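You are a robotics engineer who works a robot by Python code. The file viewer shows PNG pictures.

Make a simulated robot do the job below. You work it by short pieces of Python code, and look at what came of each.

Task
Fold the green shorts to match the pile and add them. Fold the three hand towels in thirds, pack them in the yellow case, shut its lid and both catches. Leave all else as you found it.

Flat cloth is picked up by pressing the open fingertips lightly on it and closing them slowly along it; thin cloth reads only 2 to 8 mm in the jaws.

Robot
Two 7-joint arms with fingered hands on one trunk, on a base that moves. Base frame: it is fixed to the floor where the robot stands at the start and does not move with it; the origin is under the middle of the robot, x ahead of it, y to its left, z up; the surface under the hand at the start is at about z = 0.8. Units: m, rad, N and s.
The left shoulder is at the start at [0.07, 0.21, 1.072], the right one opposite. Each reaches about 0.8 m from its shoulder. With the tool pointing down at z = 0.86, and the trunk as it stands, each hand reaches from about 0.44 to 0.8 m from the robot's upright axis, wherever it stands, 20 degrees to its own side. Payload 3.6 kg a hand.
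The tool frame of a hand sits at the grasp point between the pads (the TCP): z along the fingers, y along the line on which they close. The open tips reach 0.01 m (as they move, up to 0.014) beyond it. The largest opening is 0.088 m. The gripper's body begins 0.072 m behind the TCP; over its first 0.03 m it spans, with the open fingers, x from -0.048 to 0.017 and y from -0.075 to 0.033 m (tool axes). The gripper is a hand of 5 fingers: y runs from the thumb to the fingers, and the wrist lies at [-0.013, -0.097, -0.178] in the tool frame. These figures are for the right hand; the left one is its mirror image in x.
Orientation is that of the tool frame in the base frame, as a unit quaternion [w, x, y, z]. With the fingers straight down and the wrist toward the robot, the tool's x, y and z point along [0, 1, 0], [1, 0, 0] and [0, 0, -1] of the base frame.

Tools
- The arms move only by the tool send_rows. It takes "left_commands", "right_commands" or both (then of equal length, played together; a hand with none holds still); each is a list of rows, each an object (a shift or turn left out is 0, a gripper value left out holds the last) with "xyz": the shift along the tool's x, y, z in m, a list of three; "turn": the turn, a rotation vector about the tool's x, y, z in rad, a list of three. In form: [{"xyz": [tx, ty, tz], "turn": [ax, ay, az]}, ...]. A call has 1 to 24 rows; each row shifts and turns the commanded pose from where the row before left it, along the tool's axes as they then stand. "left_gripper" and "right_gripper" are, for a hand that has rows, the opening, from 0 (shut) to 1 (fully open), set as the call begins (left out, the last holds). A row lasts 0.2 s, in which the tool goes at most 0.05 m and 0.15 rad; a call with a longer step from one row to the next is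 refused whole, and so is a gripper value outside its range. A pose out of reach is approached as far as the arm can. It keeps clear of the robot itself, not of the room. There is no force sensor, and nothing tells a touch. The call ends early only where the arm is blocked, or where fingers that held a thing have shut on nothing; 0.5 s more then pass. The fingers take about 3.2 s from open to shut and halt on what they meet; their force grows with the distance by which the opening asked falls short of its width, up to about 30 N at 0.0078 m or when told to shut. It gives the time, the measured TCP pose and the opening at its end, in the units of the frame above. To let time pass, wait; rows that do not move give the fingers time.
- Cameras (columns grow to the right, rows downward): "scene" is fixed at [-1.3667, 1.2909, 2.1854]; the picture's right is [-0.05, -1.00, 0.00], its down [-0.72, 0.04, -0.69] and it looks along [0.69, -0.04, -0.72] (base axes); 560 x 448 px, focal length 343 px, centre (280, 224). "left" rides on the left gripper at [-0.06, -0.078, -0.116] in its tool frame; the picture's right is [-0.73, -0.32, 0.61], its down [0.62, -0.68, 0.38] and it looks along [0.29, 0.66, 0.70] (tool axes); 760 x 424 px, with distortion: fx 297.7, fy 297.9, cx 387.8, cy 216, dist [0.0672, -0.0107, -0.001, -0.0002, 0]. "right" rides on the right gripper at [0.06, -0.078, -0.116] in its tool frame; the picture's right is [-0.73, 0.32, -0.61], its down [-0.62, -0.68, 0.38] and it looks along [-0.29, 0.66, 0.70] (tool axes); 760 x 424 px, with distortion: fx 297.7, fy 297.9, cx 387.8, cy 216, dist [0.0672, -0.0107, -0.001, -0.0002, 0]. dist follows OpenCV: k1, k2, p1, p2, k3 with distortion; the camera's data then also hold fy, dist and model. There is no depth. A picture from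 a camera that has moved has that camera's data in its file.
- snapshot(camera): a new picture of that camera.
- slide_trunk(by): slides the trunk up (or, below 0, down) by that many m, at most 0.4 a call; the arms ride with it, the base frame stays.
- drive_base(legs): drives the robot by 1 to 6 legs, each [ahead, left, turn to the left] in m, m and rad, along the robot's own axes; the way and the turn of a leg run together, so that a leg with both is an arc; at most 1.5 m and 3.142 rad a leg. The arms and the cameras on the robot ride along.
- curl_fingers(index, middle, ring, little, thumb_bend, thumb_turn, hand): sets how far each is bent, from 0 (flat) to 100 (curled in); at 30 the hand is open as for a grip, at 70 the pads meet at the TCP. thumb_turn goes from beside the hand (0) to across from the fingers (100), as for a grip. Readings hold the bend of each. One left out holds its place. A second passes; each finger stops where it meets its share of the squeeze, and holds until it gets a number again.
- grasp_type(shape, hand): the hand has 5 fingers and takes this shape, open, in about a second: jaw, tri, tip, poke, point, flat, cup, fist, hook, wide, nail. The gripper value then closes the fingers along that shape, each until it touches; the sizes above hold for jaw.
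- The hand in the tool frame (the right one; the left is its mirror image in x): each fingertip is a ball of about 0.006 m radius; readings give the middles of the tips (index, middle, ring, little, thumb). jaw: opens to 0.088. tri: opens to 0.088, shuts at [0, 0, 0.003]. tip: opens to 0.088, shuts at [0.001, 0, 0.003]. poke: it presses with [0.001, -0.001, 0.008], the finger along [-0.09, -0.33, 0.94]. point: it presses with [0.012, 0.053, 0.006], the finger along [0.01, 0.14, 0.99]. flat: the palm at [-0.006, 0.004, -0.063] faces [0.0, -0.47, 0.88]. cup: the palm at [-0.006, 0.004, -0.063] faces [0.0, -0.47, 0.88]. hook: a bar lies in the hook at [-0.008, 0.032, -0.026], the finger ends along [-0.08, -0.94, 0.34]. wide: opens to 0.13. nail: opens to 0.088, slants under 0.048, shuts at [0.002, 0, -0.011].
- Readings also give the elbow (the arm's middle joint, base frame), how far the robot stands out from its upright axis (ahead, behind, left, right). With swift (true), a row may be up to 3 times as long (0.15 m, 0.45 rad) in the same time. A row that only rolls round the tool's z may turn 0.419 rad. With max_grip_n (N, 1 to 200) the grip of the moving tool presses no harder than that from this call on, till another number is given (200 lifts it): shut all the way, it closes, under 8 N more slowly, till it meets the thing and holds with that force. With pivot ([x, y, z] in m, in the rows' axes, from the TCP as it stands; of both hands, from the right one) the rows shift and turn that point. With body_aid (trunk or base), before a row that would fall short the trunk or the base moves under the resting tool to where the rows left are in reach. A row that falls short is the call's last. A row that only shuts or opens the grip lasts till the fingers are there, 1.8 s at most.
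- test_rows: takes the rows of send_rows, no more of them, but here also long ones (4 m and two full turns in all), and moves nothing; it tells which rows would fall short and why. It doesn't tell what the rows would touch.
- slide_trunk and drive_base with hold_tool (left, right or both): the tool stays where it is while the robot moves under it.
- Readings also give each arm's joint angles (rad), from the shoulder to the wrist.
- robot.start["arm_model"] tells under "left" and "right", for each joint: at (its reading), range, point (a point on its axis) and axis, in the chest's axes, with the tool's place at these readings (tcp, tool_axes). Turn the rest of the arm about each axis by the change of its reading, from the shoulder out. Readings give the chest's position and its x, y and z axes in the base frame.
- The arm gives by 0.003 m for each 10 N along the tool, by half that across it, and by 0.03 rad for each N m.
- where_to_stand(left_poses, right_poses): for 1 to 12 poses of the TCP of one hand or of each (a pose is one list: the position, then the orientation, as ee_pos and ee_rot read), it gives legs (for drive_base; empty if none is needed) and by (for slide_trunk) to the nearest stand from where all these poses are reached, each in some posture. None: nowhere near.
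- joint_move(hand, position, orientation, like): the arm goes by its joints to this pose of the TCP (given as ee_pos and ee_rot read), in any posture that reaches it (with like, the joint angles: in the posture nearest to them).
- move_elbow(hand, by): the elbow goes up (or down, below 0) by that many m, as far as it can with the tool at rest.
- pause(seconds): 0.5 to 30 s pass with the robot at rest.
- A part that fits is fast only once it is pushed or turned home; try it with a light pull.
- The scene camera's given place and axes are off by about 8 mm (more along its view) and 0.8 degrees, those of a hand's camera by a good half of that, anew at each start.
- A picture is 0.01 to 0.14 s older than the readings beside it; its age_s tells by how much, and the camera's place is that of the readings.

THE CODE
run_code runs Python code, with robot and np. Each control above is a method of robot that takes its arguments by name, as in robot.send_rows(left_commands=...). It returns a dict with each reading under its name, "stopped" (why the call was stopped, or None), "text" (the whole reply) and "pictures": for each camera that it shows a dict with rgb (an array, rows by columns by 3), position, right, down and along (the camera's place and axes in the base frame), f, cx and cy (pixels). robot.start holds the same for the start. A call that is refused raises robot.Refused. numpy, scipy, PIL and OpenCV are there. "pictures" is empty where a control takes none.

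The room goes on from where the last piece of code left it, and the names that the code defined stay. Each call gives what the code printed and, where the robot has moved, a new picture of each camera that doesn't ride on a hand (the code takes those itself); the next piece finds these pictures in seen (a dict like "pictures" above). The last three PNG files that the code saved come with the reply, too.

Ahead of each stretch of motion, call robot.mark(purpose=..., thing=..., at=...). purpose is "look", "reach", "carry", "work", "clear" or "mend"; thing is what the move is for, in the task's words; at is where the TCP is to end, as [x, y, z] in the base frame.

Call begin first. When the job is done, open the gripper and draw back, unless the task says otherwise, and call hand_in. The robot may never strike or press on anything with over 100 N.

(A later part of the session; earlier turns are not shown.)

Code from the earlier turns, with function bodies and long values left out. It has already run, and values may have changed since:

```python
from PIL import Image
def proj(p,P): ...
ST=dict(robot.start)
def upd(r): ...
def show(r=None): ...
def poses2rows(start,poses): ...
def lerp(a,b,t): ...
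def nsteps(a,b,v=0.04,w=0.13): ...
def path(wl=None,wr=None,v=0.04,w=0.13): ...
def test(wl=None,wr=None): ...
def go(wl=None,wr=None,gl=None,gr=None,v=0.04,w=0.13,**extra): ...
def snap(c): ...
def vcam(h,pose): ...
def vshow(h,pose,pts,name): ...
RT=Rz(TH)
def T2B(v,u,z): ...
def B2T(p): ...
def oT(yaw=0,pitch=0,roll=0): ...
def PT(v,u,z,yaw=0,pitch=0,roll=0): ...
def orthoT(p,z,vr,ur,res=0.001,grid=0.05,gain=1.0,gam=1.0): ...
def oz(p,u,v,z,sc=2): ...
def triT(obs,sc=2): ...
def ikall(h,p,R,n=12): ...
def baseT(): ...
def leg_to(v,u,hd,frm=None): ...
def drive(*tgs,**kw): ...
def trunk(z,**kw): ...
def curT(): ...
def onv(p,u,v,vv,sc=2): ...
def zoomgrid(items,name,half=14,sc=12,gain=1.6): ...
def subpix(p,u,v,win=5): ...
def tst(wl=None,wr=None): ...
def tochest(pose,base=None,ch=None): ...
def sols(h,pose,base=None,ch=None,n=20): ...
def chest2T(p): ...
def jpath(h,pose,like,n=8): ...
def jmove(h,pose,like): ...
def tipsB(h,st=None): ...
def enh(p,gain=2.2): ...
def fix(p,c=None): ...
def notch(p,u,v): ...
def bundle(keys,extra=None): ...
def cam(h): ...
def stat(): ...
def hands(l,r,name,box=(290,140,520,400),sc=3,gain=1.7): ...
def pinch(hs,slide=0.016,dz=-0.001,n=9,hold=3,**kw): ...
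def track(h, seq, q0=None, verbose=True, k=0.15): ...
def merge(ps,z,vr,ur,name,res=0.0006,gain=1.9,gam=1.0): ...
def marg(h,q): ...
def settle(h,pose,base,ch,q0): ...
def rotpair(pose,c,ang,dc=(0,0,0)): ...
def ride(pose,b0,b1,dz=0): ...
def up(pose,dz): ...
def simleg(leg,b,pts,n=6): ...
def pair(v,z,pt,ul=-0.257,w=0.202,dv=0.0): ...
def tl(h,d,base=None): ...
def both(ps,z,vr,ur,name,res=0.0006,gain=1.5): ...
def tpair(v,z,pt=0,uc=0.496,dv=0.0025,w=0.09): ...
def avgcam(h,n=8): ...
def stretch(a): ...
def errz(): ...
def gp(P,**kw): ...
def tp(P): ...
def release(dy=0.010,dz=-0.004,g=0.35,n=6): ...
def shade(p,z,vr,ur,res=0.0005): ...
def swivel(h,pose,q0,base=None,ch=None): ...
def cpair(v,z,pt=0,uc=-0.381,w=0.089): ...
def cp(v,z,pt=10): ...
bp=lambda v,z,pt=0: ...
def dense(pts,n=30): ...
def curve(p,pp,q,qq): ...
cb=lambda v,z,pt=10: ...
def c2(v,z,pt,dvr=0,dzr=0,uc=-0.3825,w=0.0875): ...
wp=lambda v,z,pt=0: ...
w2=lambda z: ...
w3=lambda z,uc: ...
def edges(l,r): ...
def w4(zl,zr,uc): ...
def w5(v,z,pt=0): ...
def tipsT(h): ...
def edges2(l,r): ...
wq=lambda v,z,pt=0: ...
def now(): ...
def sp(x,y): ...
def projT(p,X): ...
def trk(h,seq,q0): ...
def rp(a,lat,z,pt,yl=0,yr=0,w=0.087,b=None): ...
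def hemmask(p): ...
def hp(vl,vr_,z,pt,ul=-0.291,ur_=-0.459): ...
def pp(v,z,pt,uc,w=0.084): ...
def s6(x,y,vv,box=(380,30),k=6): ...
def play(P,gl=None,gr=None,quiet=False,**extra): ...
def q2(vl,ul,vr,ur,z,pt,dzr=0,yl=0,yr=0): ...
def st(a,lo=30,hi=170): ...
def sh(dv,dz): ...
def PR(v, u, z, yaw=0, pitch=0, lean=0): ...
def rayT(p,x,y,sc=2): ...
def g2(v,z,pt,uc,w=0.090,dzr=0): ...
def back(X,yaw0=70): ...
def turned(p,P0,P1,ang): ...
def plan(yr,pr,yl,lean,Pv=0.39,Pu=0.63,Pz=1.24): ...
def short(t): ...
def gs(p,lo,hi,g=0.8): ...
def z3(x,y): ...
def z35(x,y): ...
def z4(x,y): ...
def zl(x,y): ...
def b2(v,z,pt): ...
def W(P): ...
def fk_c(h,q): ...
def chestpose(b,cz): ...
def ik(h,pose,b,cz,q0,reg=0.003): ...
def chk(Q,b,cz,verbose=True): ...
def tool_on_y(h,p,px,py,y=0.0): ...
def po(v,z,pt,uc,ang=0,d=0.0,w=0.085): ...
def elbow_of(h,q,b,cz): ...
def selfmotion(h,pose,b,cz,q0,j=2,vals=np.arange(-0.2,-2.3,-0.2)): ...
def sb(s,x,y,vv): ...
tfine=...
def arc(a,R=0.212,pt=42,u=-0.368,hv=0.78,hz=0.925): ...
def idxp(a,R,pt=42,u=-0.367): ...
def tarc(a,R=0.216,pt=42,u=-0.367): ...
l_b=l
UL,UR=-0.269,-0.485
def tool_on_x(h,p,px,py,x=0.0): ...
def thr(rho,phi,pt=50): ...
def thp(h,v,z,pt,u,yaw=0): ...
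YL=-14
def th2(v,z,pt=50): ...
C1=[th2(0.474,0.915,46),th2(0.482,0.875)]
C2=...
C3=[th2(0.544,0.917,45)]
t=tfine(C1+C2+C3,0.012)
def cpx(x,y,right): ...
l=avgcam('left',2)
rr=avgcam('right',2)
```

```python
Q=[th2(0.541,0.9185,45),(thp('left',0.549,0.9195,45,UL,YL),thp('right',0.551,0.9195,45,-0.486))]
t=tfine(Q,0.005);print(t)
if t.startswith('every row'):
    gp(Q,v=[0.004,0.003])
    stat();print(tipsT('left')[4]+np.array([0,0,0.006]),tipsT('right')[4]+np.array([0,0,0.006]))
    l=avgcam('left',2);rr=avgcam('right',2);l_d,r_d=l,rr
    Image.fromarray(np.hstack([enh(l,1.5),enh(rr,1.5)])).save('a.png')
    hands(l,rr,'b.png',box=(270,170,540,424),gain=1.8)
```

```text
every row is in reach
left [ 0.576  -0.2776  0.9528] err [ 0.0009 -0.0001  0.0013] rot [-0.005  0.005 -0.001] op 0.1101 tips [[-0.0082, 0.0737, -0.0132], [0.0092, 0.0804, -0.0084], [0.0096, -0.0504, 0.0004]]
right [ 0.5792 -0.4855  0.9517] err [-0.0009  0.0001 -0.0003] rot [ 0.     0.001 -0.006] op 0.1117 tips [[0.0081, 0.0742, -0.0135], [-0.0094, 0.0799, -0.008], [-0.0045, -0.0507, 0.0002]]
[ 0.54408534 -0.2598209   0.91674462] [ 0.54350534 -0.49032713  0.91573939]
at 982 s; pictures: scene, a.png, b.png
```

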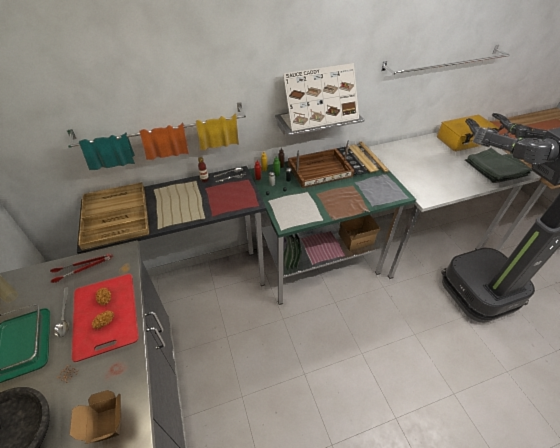

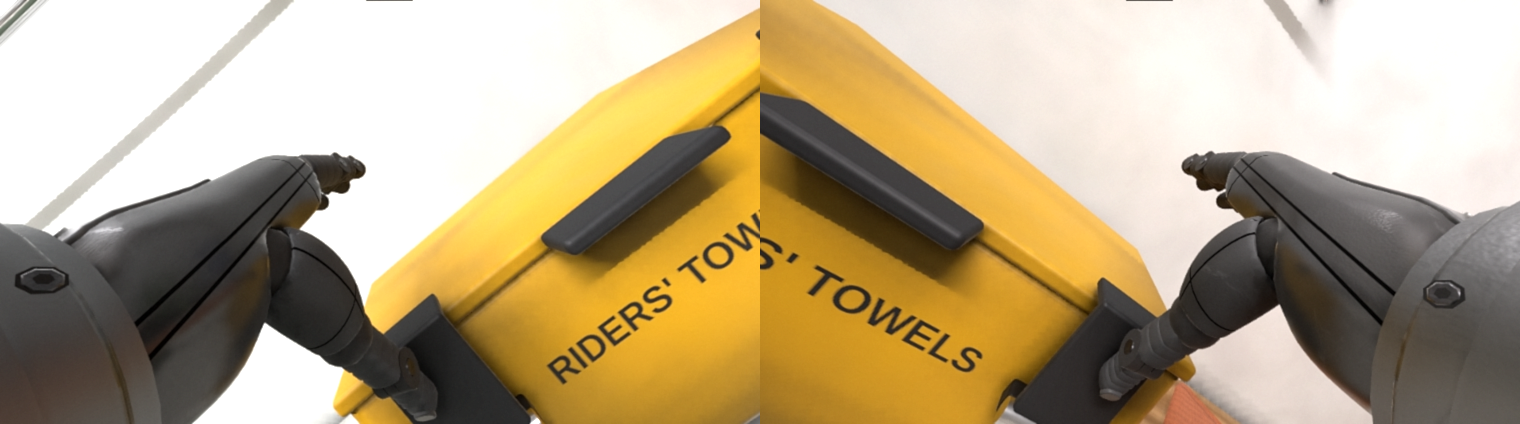

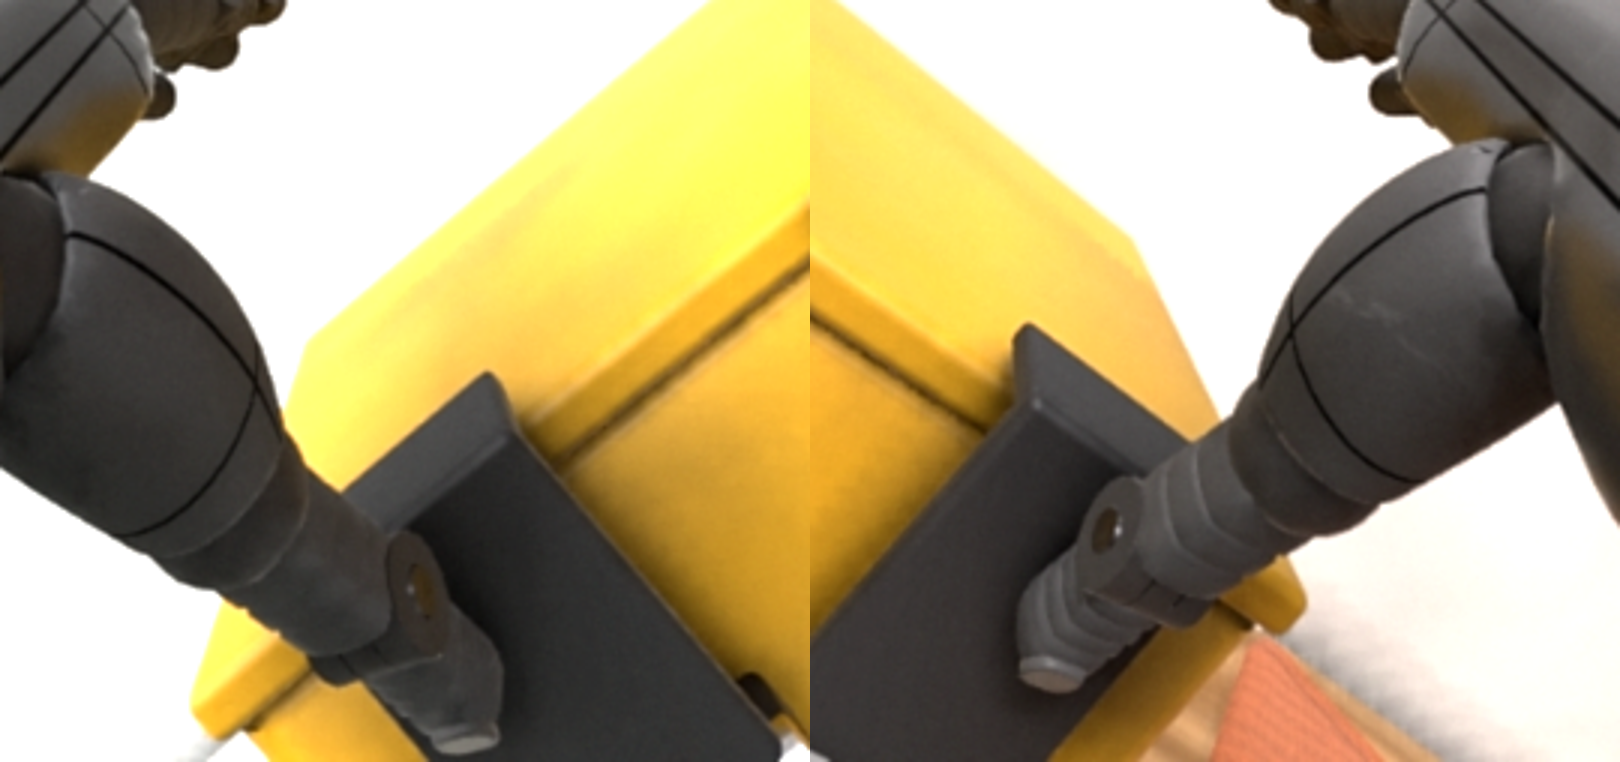

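```python
def onu(p_,px,u_):
    c,d=rayT(p_,*px);return np.round(c+d*(u_-c[1])/d[1],4)
print('R corner',onu(r_d,cpx(1022,400,1),-0.468),'R tip',onu(r_d,cpx(1028,324,1),-0.468))
print('L corner',oz(l_d,*cpx(514,425,0),0.935),'L tip',oz(l_d,*cpx(488,372,0),0.935))
Q=[(thp('left',0.554,0.9195,45,UL,YL),thp('right',0.557,0.9195,45,-0.486))]
gp(Q,v=0.002)
stat();print(tipsT('left')[4]+np.array([0,0,0.006]),tipsT('right')[4]+np.array([0,0,0.006]))
l=avgcam('left',2);rr=avgcam('right',2);l_e,r_e=l,rr
hands(l,rr,'b.png',box=(270,170,540,424),gain=1.8)
a=[orthoT(p_,0.93,(0.53,0.62),ur,0.00025,grid=0.01,gain=1.8) for p_,ur in((r_d,(-0.53,-0.36)),(r_e,(-0.53,-0.36)))]
b=[orthoT(p_,0.93,(0.53,0.62),ur,0.00025,grid=0.01,gain=1.8) for p_,ur in((l_d,(-0.40,-0.23)),(l_e,(-0.40,-0.23)))]
Image.fromarray(np.vstack([np.hstack([b[0],a[0]]),np.hstack([b[1],a[1]])])).save('a.png')
```

```text
R corner [ 0.5562 -0.468   0.9328] R tip [ 0.5775 -0.468   0.9356]
L corner [ 0.551  -0.2862  0.935 ] L tip [ 0.5762 -0.2854  0.935 ]
left [ 0.5811 -0.2775  0.9531] err [0.001  0.0001 0.0016] rot [-0.003  0.003 -0.   ] op 0.1126 tips [[-0.0082, 0.0737, -0.0132], [0.0092, 0.0804, -0.0084], [-0.0024, -0.0534, 0.0002]]
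right [ 0.5846 -0.4861  0.9517] err [-0.0015 -0.0005 -0.0003] rot [ 0.004  0.002 -0.007] op 0.1158 tips [[0.0081, 0.0742, -0.0135], [-0.0094, 0.0799, -0.008], [0.0005, -0.0558, -0.001]]
[ 0.54410164 -0.27074018  0.91509337] [ 0.54425055 -0.48596081  0.91309589]
at 983 s; pictures: scene, b.png, a.png
```

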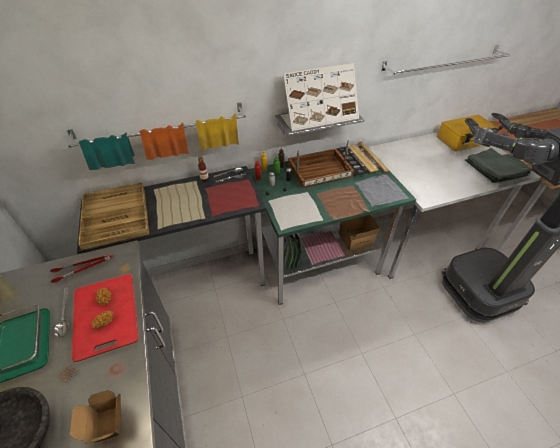

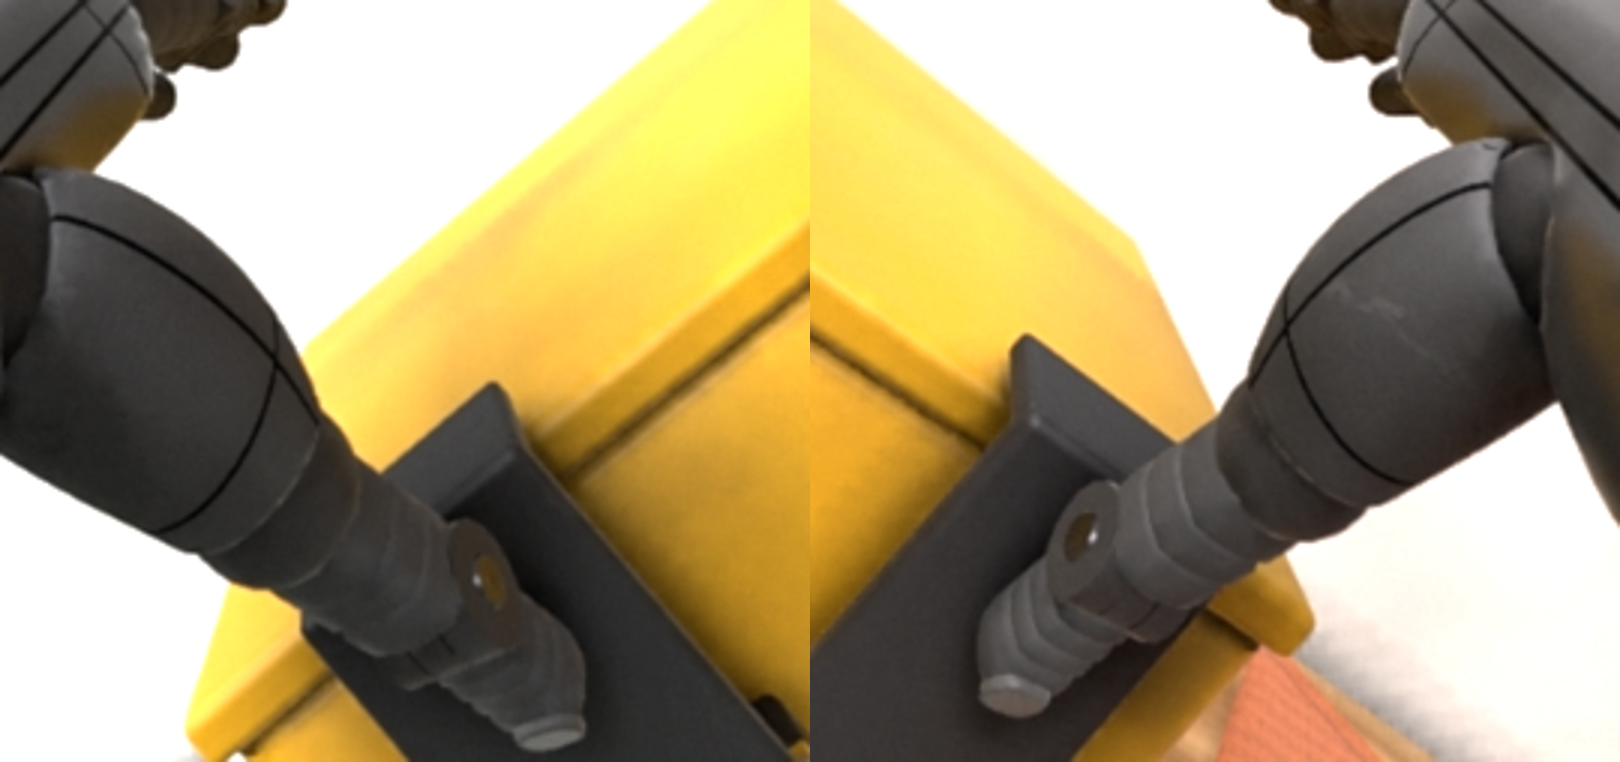

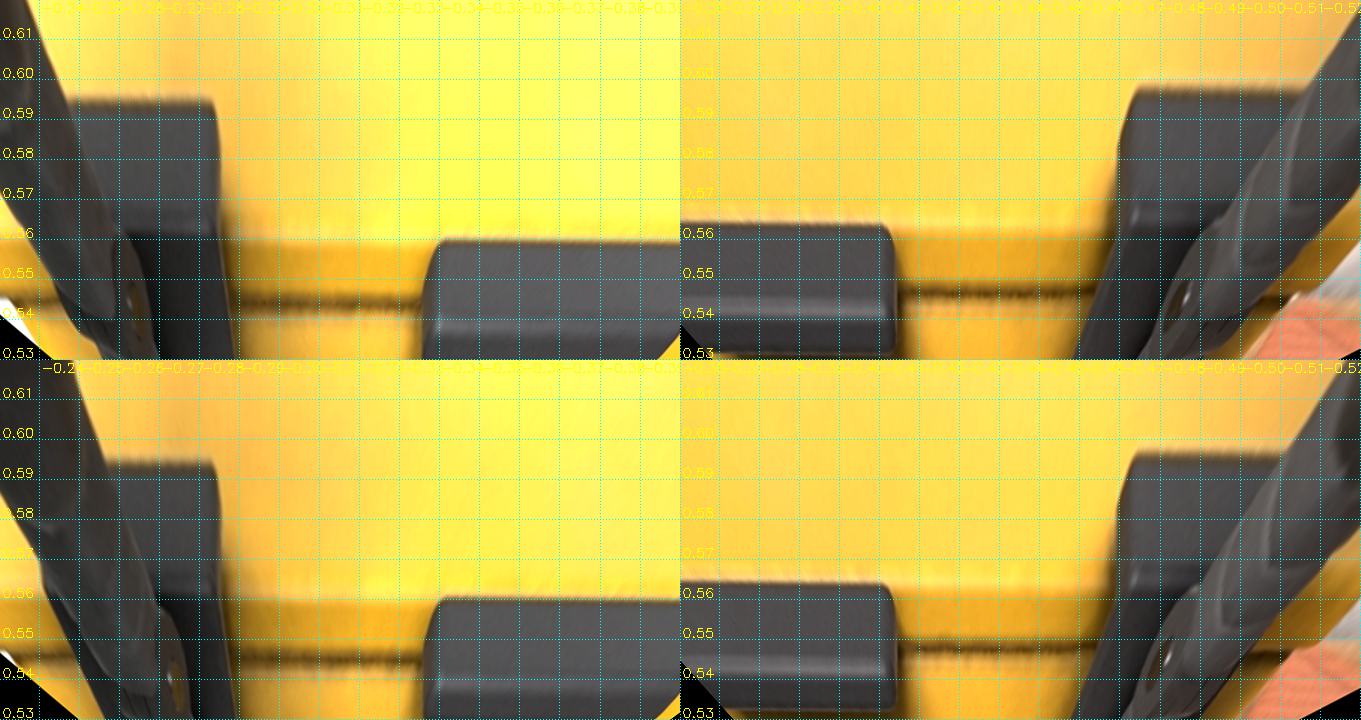

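```python
Q=[(thp('left',0.52,0.922,45,UL,YL),thp('right',0.52,0.922,45,-0.486)),(thp('left',0.47,0.93,43,UL,YL),thp('right',0.47,0.93,43,-0.486))]
t=tfine(Q,0.02);print(t)
robot.mark(purpose='clear',thing="yellow case's two catches",at=[float(x) for x in Q[-1][0][0]])
if t.startswith('every row'):
    gp(Q,v=[0.012,0.02])
    stat()
    l=avgcam('left',5);rr=avgcam('right',5);l_f,r_f=l,rr
    Image.fromarray(enh(l,1.5)).resize((1520,848),Image.BICUBIC).save('a.png')
    Image.fromarray(enh(rr,1.5)).resize((1520,848),Image.BICUBIC).save('b.png')
```

```text
every row is in reach
left [ 0.4976 -0.2776  0.9625] err [0.0005 0.0002 0.0014] rot [ 0.001  0.003 -0.003] op 0.1098 tips [[-0.0082, 0.0737, -0.0132], [0.0092, 0.0804, -0.0084], [0.0086, -0.0504, 0.0008]]
right [ 0.4996 -0.4858  0.9613] err [-0.0006 -0.0002 -0.0001] rot [ 0.001 -0.001 -0.001] op 0.1117 tips [[0.0081, 0.0742, -0.0135], [-0.0094, 0.0799, -0.008], [-0.0051, -0.0509, 0.0001]]
at 985 s; pictures: scene, a.png, b.png
```

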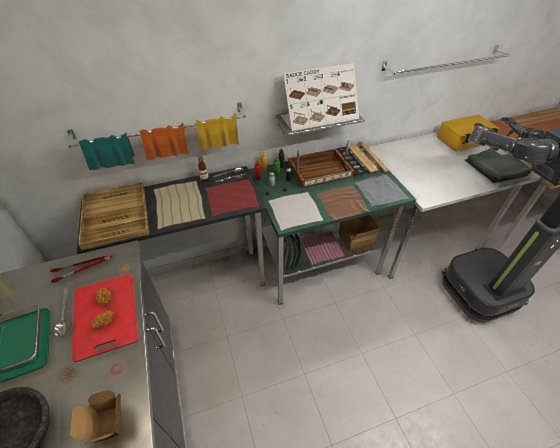

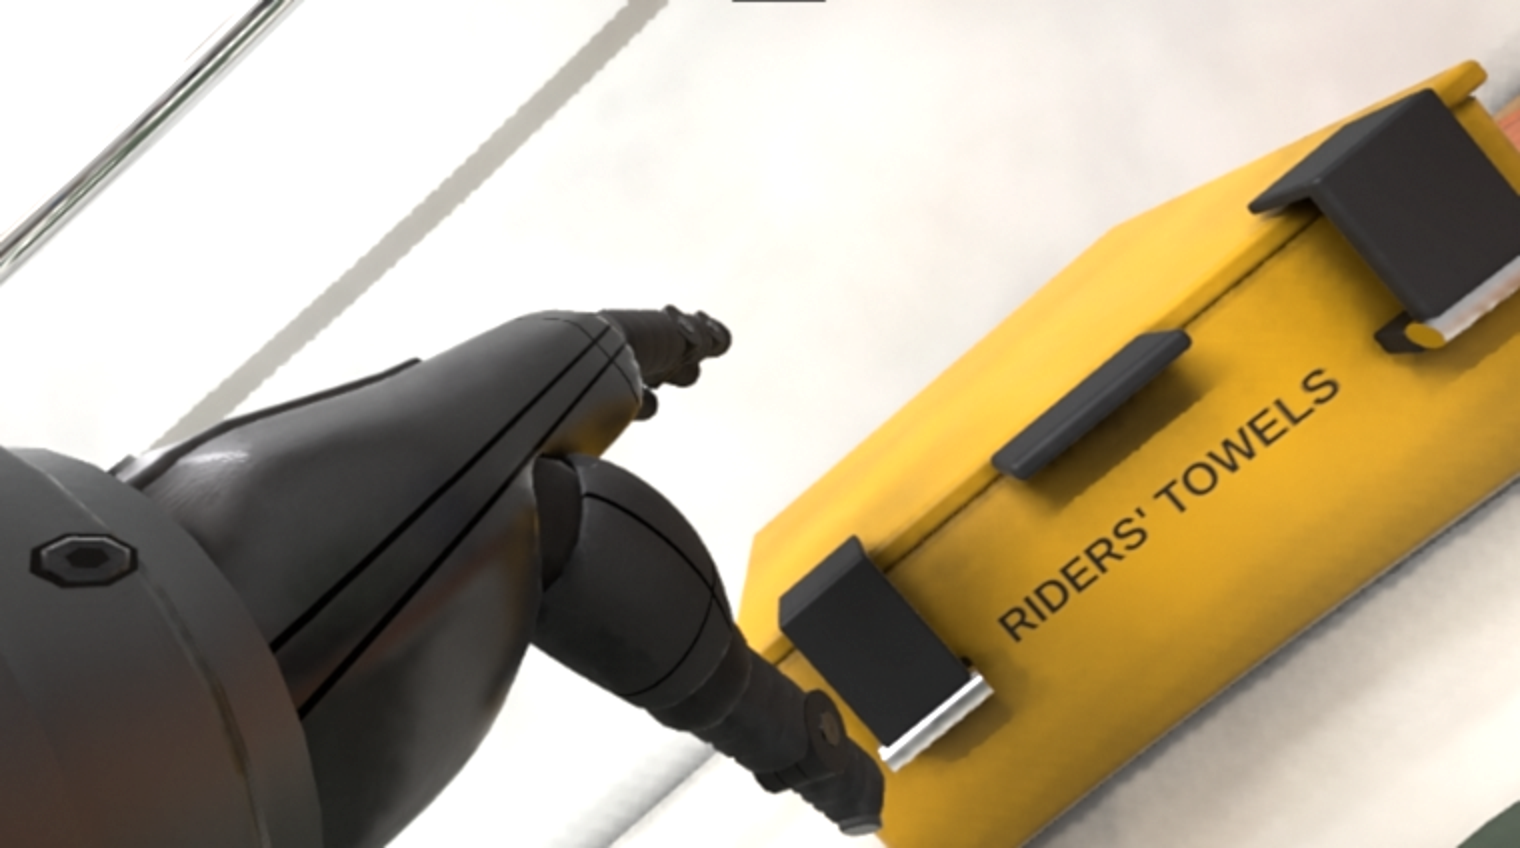

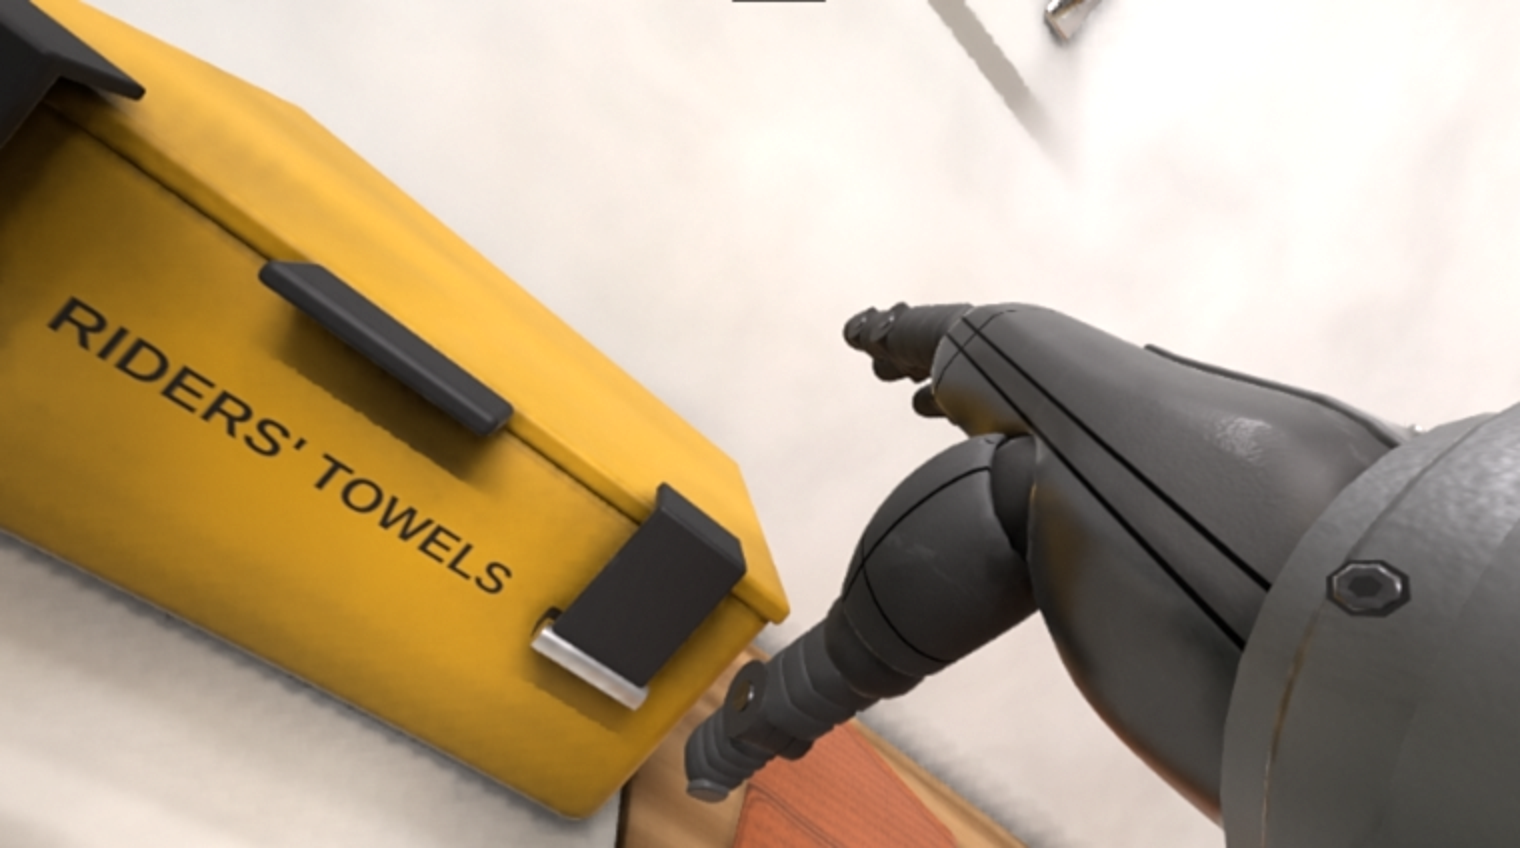

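```python
import cv2
from PIL import ImageDraw
def sideview(p,u_,vr=(0.535,0.60),zr=(0.855,0.95),res=0.0001,gain=2.2):
    V=np.arange(vr[0],vr[1],res);Z=np.arange(zr[1],zr[0],-res)
    VV,ZZ=np.meshgrid(V,Z);X=np.stack([VV.ravel(),np.full(VV.size,u_),ZZ.ravel()],1)@RT.T
    q=np.array(proj(p,X))[:,:2].astype(np.float32).reshape(len(Z),len(V),2)
    im=cv2.remap((255*np.clip(gain*p['rgb']/255.,0,1)**0.7).astype(np.uint8),q[...,0],q[...,1],cv2.INTER_CUBIC)
    I=Image.fromarray(im);d=ImageDraw.Draw(I)
    for v_ in np.arange(0.54,vr[1],0.01): x=(v_-vr[0])/res;d.line([(x,0),(x,len(Z))],fill=(0,255,255));d.text((x+2,2),'%.2f'%v_,fill=(255,0,0))
    for z_ in np.arange(0.86,zr[1],0.01): y=(zr[1]-z_)/res;d.line([(0,y),(len(V),y)],fill=(0,255,255));d.text((2,y+2),'%.2f'%z_,fill=(255,0,0))
    return np.array(I)
print(np.allclose(RT@np.array([0.5,-0.4,0.9]),T2B(0.5,-0.4,0.9)))
Image.fromarray(np.hstack([sideview(r_f,-0.2875),sideview(l_f,-0.468)])).save('a.png')
print('R corner',triT([(l_f,1315,181),(r_f,657,513)]),'R tip',triT([(l_f,1249,207),(r_f,663,484)]),'R pin',triT([(l_f,1424,337),(r_f,540,635)]))
print('L corner',triT([(l_f,865,557),(r_f,50,58)]),'L tip',triT([(l_f,856,537),(r_f,145,91)]))
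```

```text
True
R corner (array([ 0.5499, -0.4678,  0.9338]), [0.0005, 0.0005]) R tip (array([ 0.5765, -0.4683,  0.9345]), [0.0007, 0.0007]) R pin (array([ 0.5554, -0.4669,  0.8723]), [0.001, 0.001])
L corner (array([ 0.5568, -0.2854,  0.9329]), [0.001, 0.001]) L tip (array([ 0.5826, -0.2858,  0.9334]), [0.0013, 0.0013])
at 985 s; pictures: a.png
```

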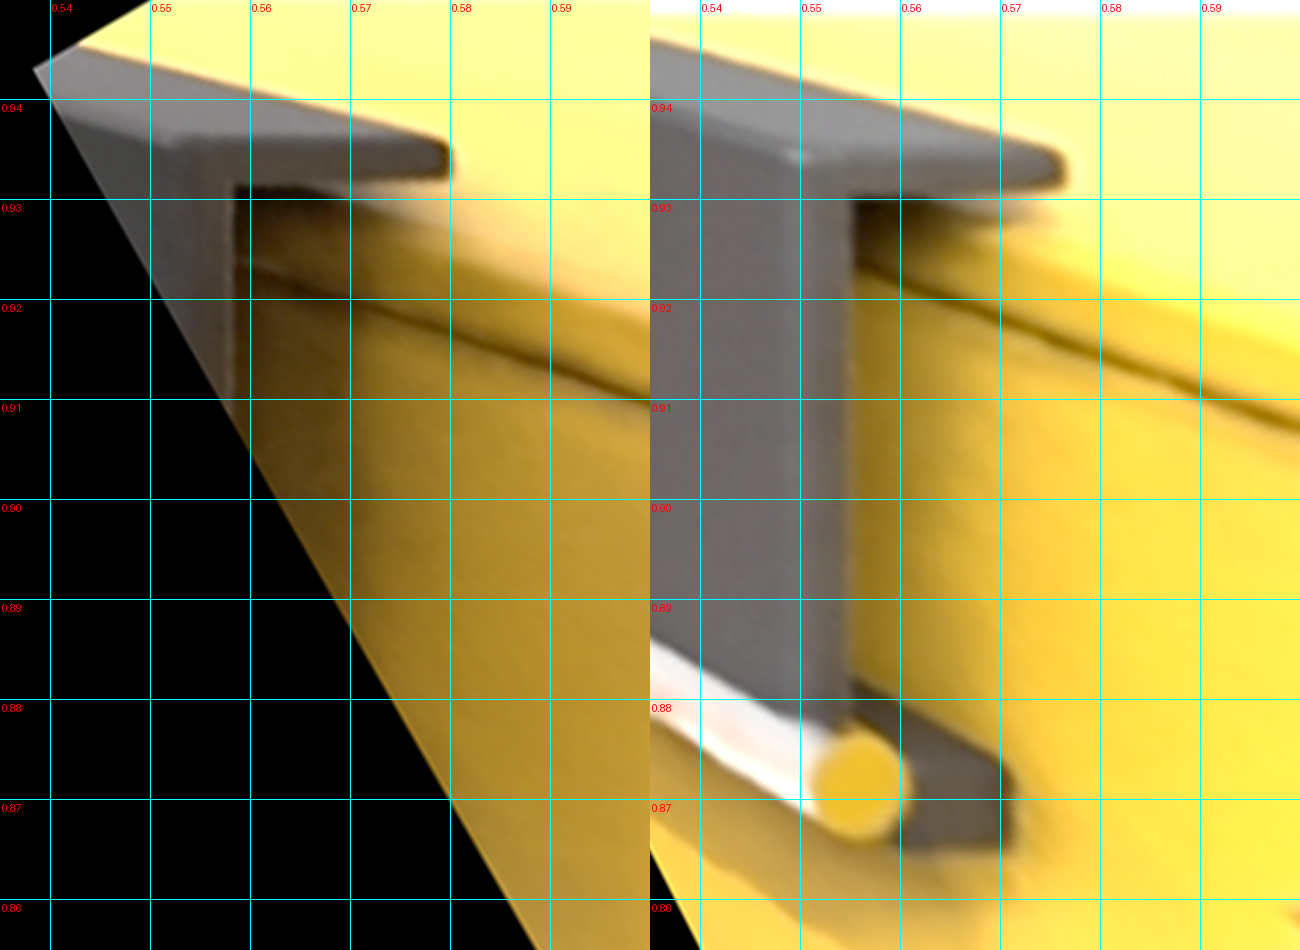

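```python
print('lid back-left top',onu(l_b,(988,238),-0.2153),'front-left top',onu(l_b,(1232,392),-0.2153))
Q=[(PT(0.50,-0.25,1.05,-8,22),PT(0.50,-0.486,1.05,0,22))]
t=tfine(Q,0.02);print(t)
robot.mark(purpose='clear',thing='yellow case and pile, draw back',at=[float(x) for x in T2B(0.27,-0.25,1.05)])
if t.startswith('every row'):
    gp(Q,v=0.022,gl=1.0,gr=1.0)
    drive((-0.35,-0.2134,0))
    stat()
    l=avgcam('left',3);rr=avgcam('right',3)
    Image.fromarray(np.hstack([enh(l,1.5),enh(rr,1.5)])).save('a.png')
    both([l,rr],0.87,(0.14,0.62),(-0.60,-0.14),'b.png',res=0.0007,gain=1.9)
    ss=np.mean([snap('scene')['rgb'].astype(float) for _ in range(4)],0).astype(np.uint8)
    Image.fromarray(ss).crop((250,50,560,240)).resize((1550,950),Image.BICUBIC).save('c.png')
```

```text
lid back-left top [ 0.7698 -0.2153  0.9289] front-left top [ 0.5724 -0.2153  0.9259]
every row is in reach
legs [[-0.228 -0.     0.002]] now [-0.3503 -0.2128  0.0272] None
left [ 0.2702 -0.2491  1.0526] err [0. 0. 0.] rot [0. 0. 0.] op 0.1293 tips [[-0.0044, 0.0699, -0.0119], [0.0099, 0.0713, -0.0112], [0.0002, -0.0715, -0.0131]]
right [ 0.2693 -0.4853  1.0508] err [0. 0. 0.] rot [0. 0. 0.] op 0.1299 tips [[0.0053, 0.0698, -0.0125], [-0.0091, 0.0707, -0.0104], [0.0004, -0.0709, -0.0132]]
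at 989 s; pictures: scene, a.png, b.png, c.png
```

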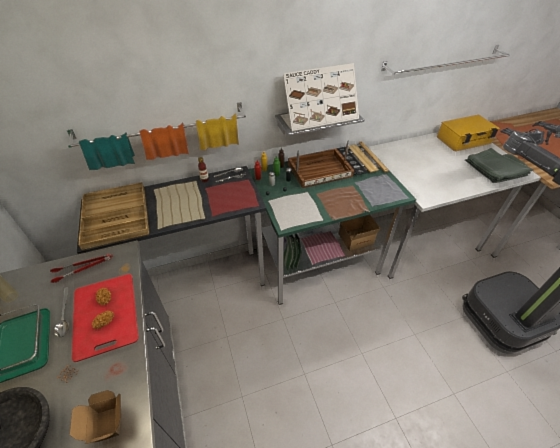

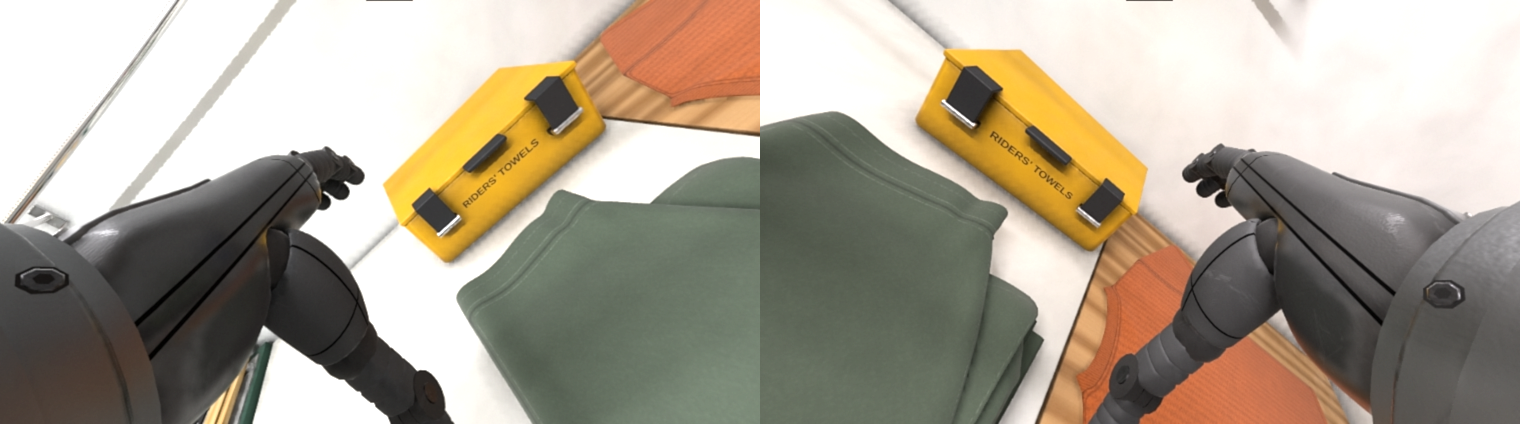

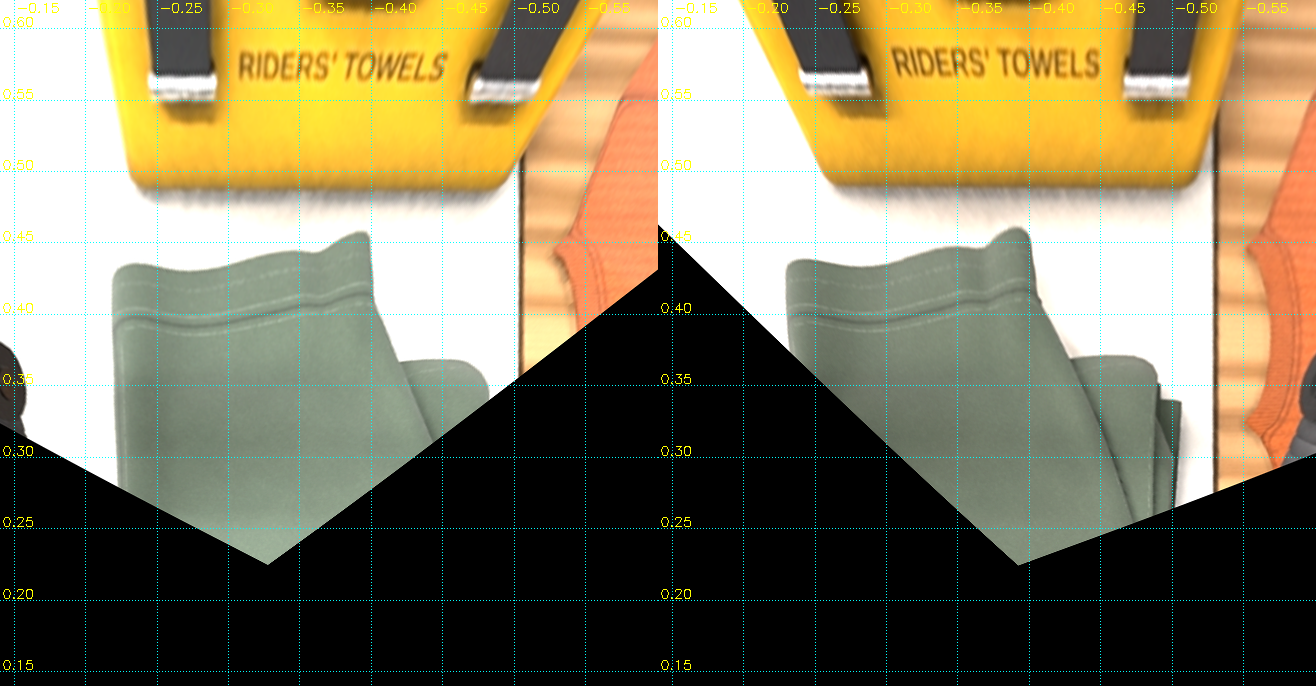

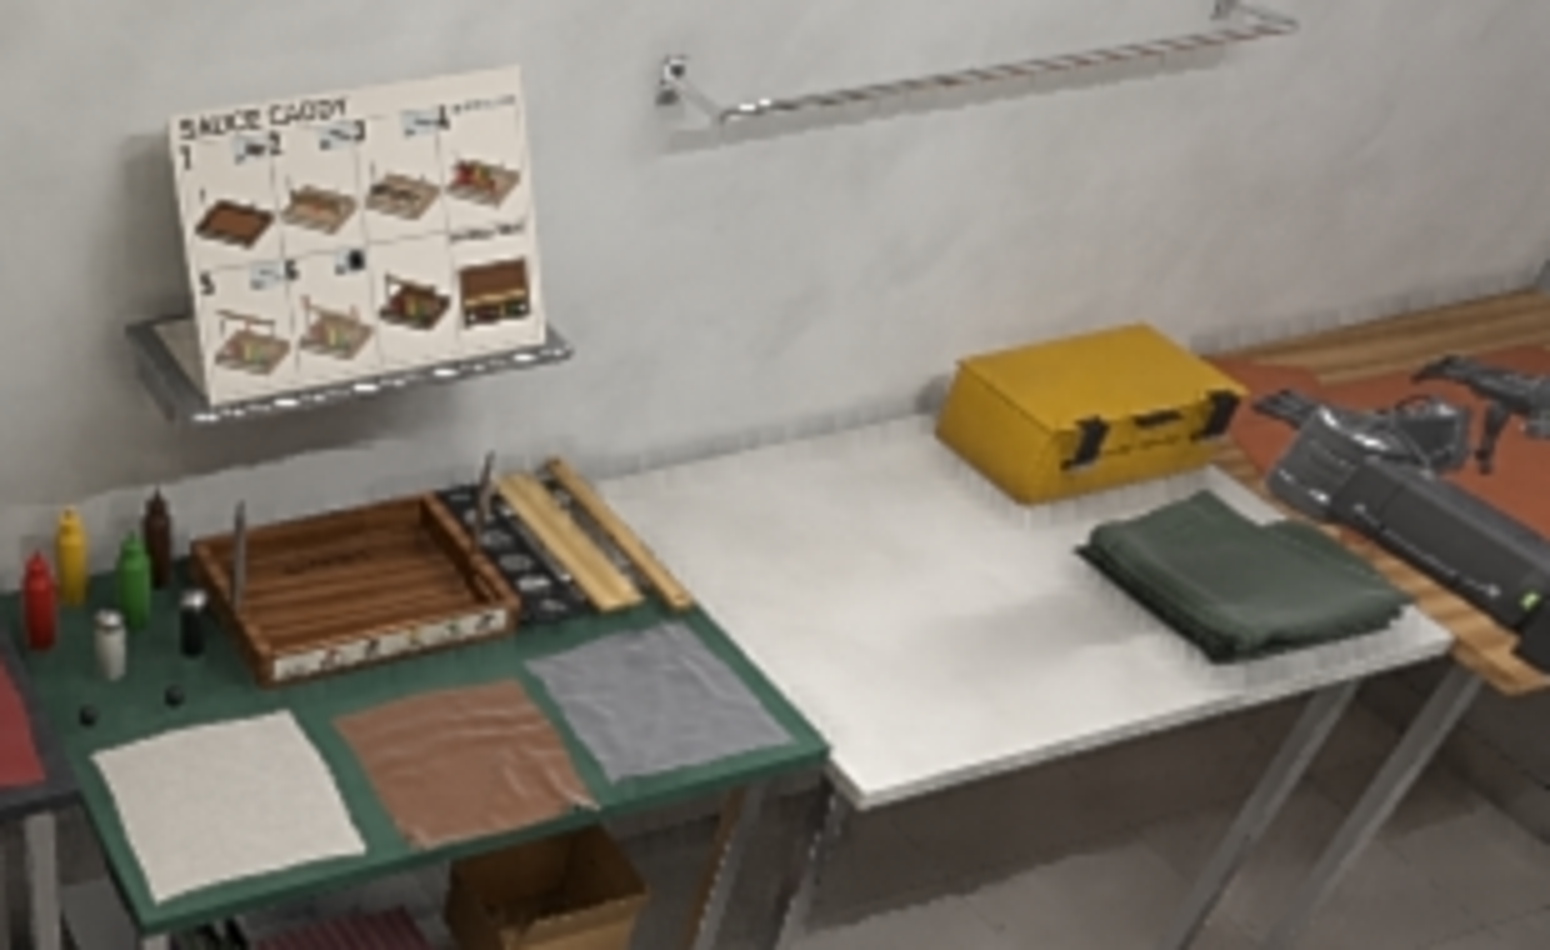

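```python
s0=robot.start['pictures']['scene']['rgb']
A=Image.fromarray(s0).crop((60,40,560,280)).resize((1500,720),Image.BICUBIC)
B=Image.fromarray(ss).crop((60,40,560,280)).resize((1500,720),Image.BICUBIC)
Image.fromarray(np.vstack([np.array(A),np.array(B)])).save('a.png')
d=np.abs(s0.astype(float)-ss.astype(float)).max(2)
Image.fromarray(np.clip(d*3,0,255).astype(np.uint8)).resize((1120,896),Image.NEAREST).save('b.png')
```

```text
at 989 s; pictures: a.png, b.png
```

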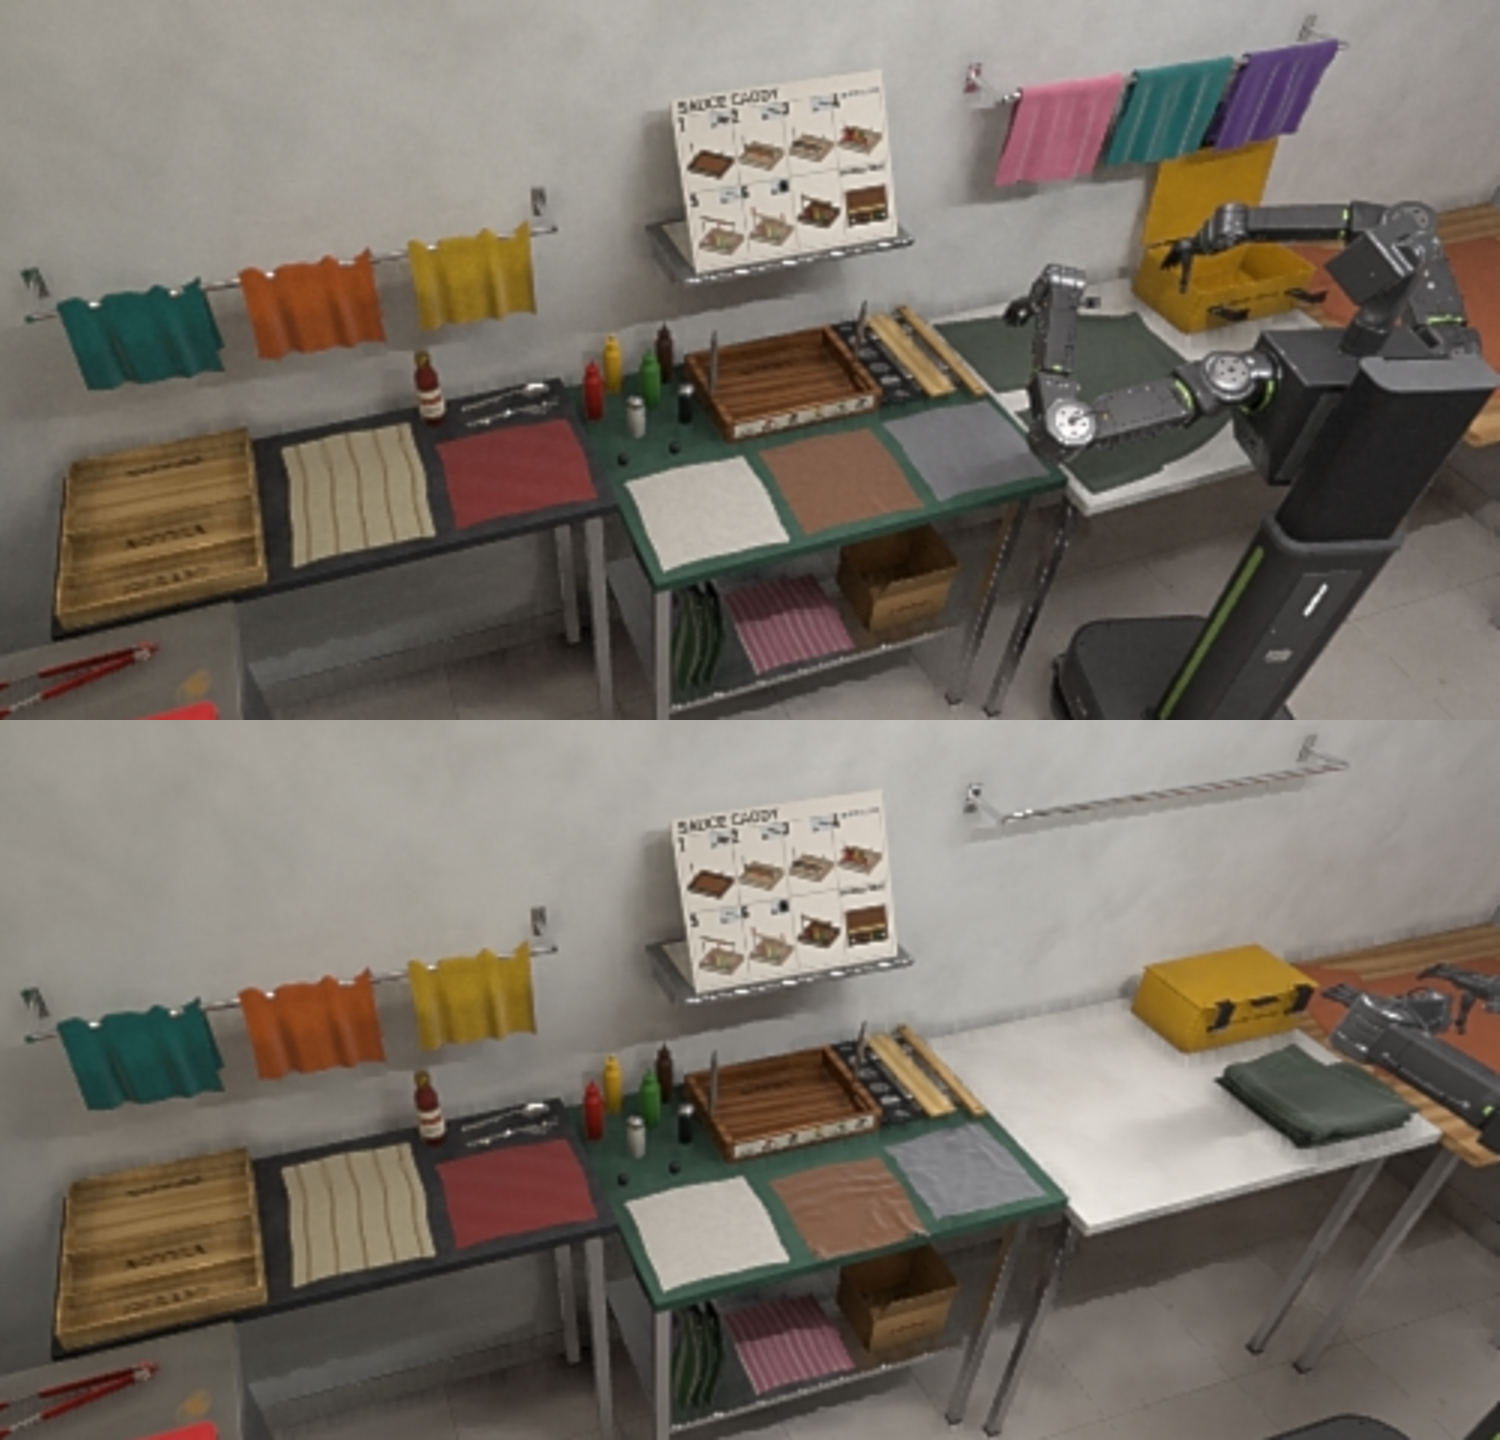

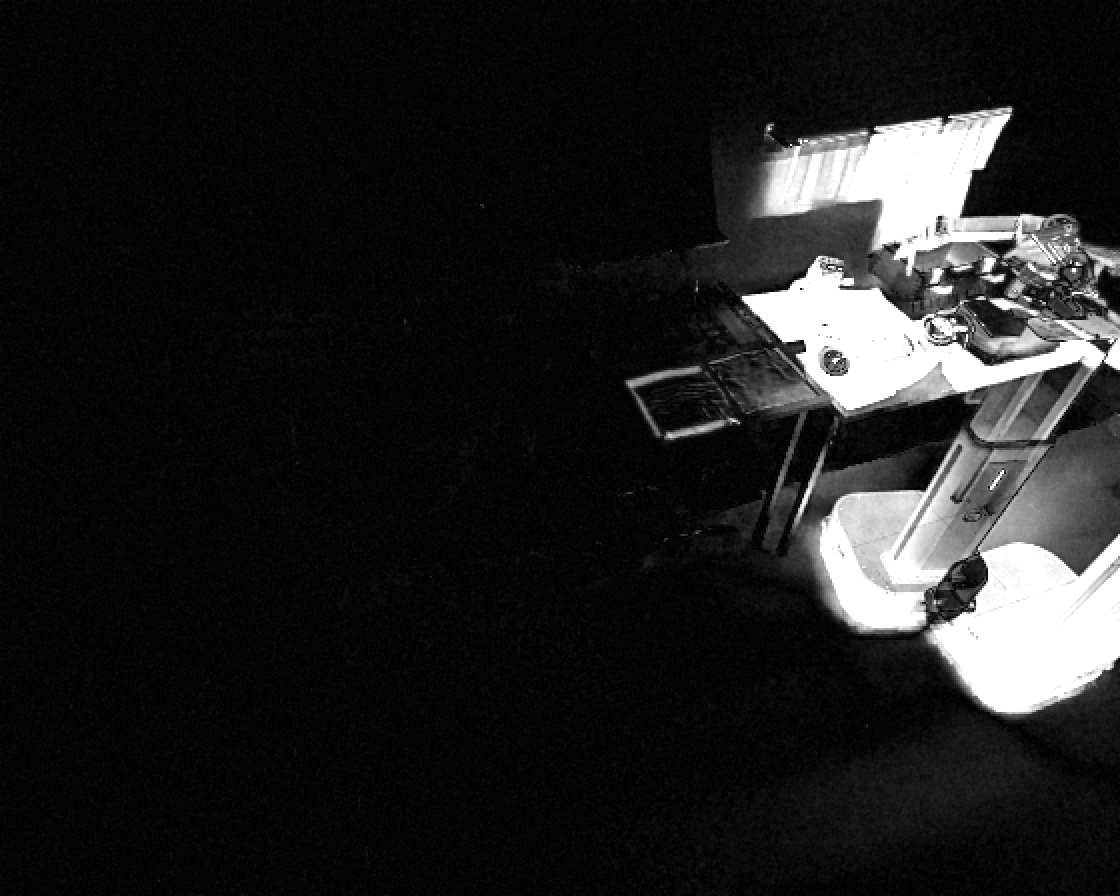

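Request:
hand_in()

```text
Handed in.
```

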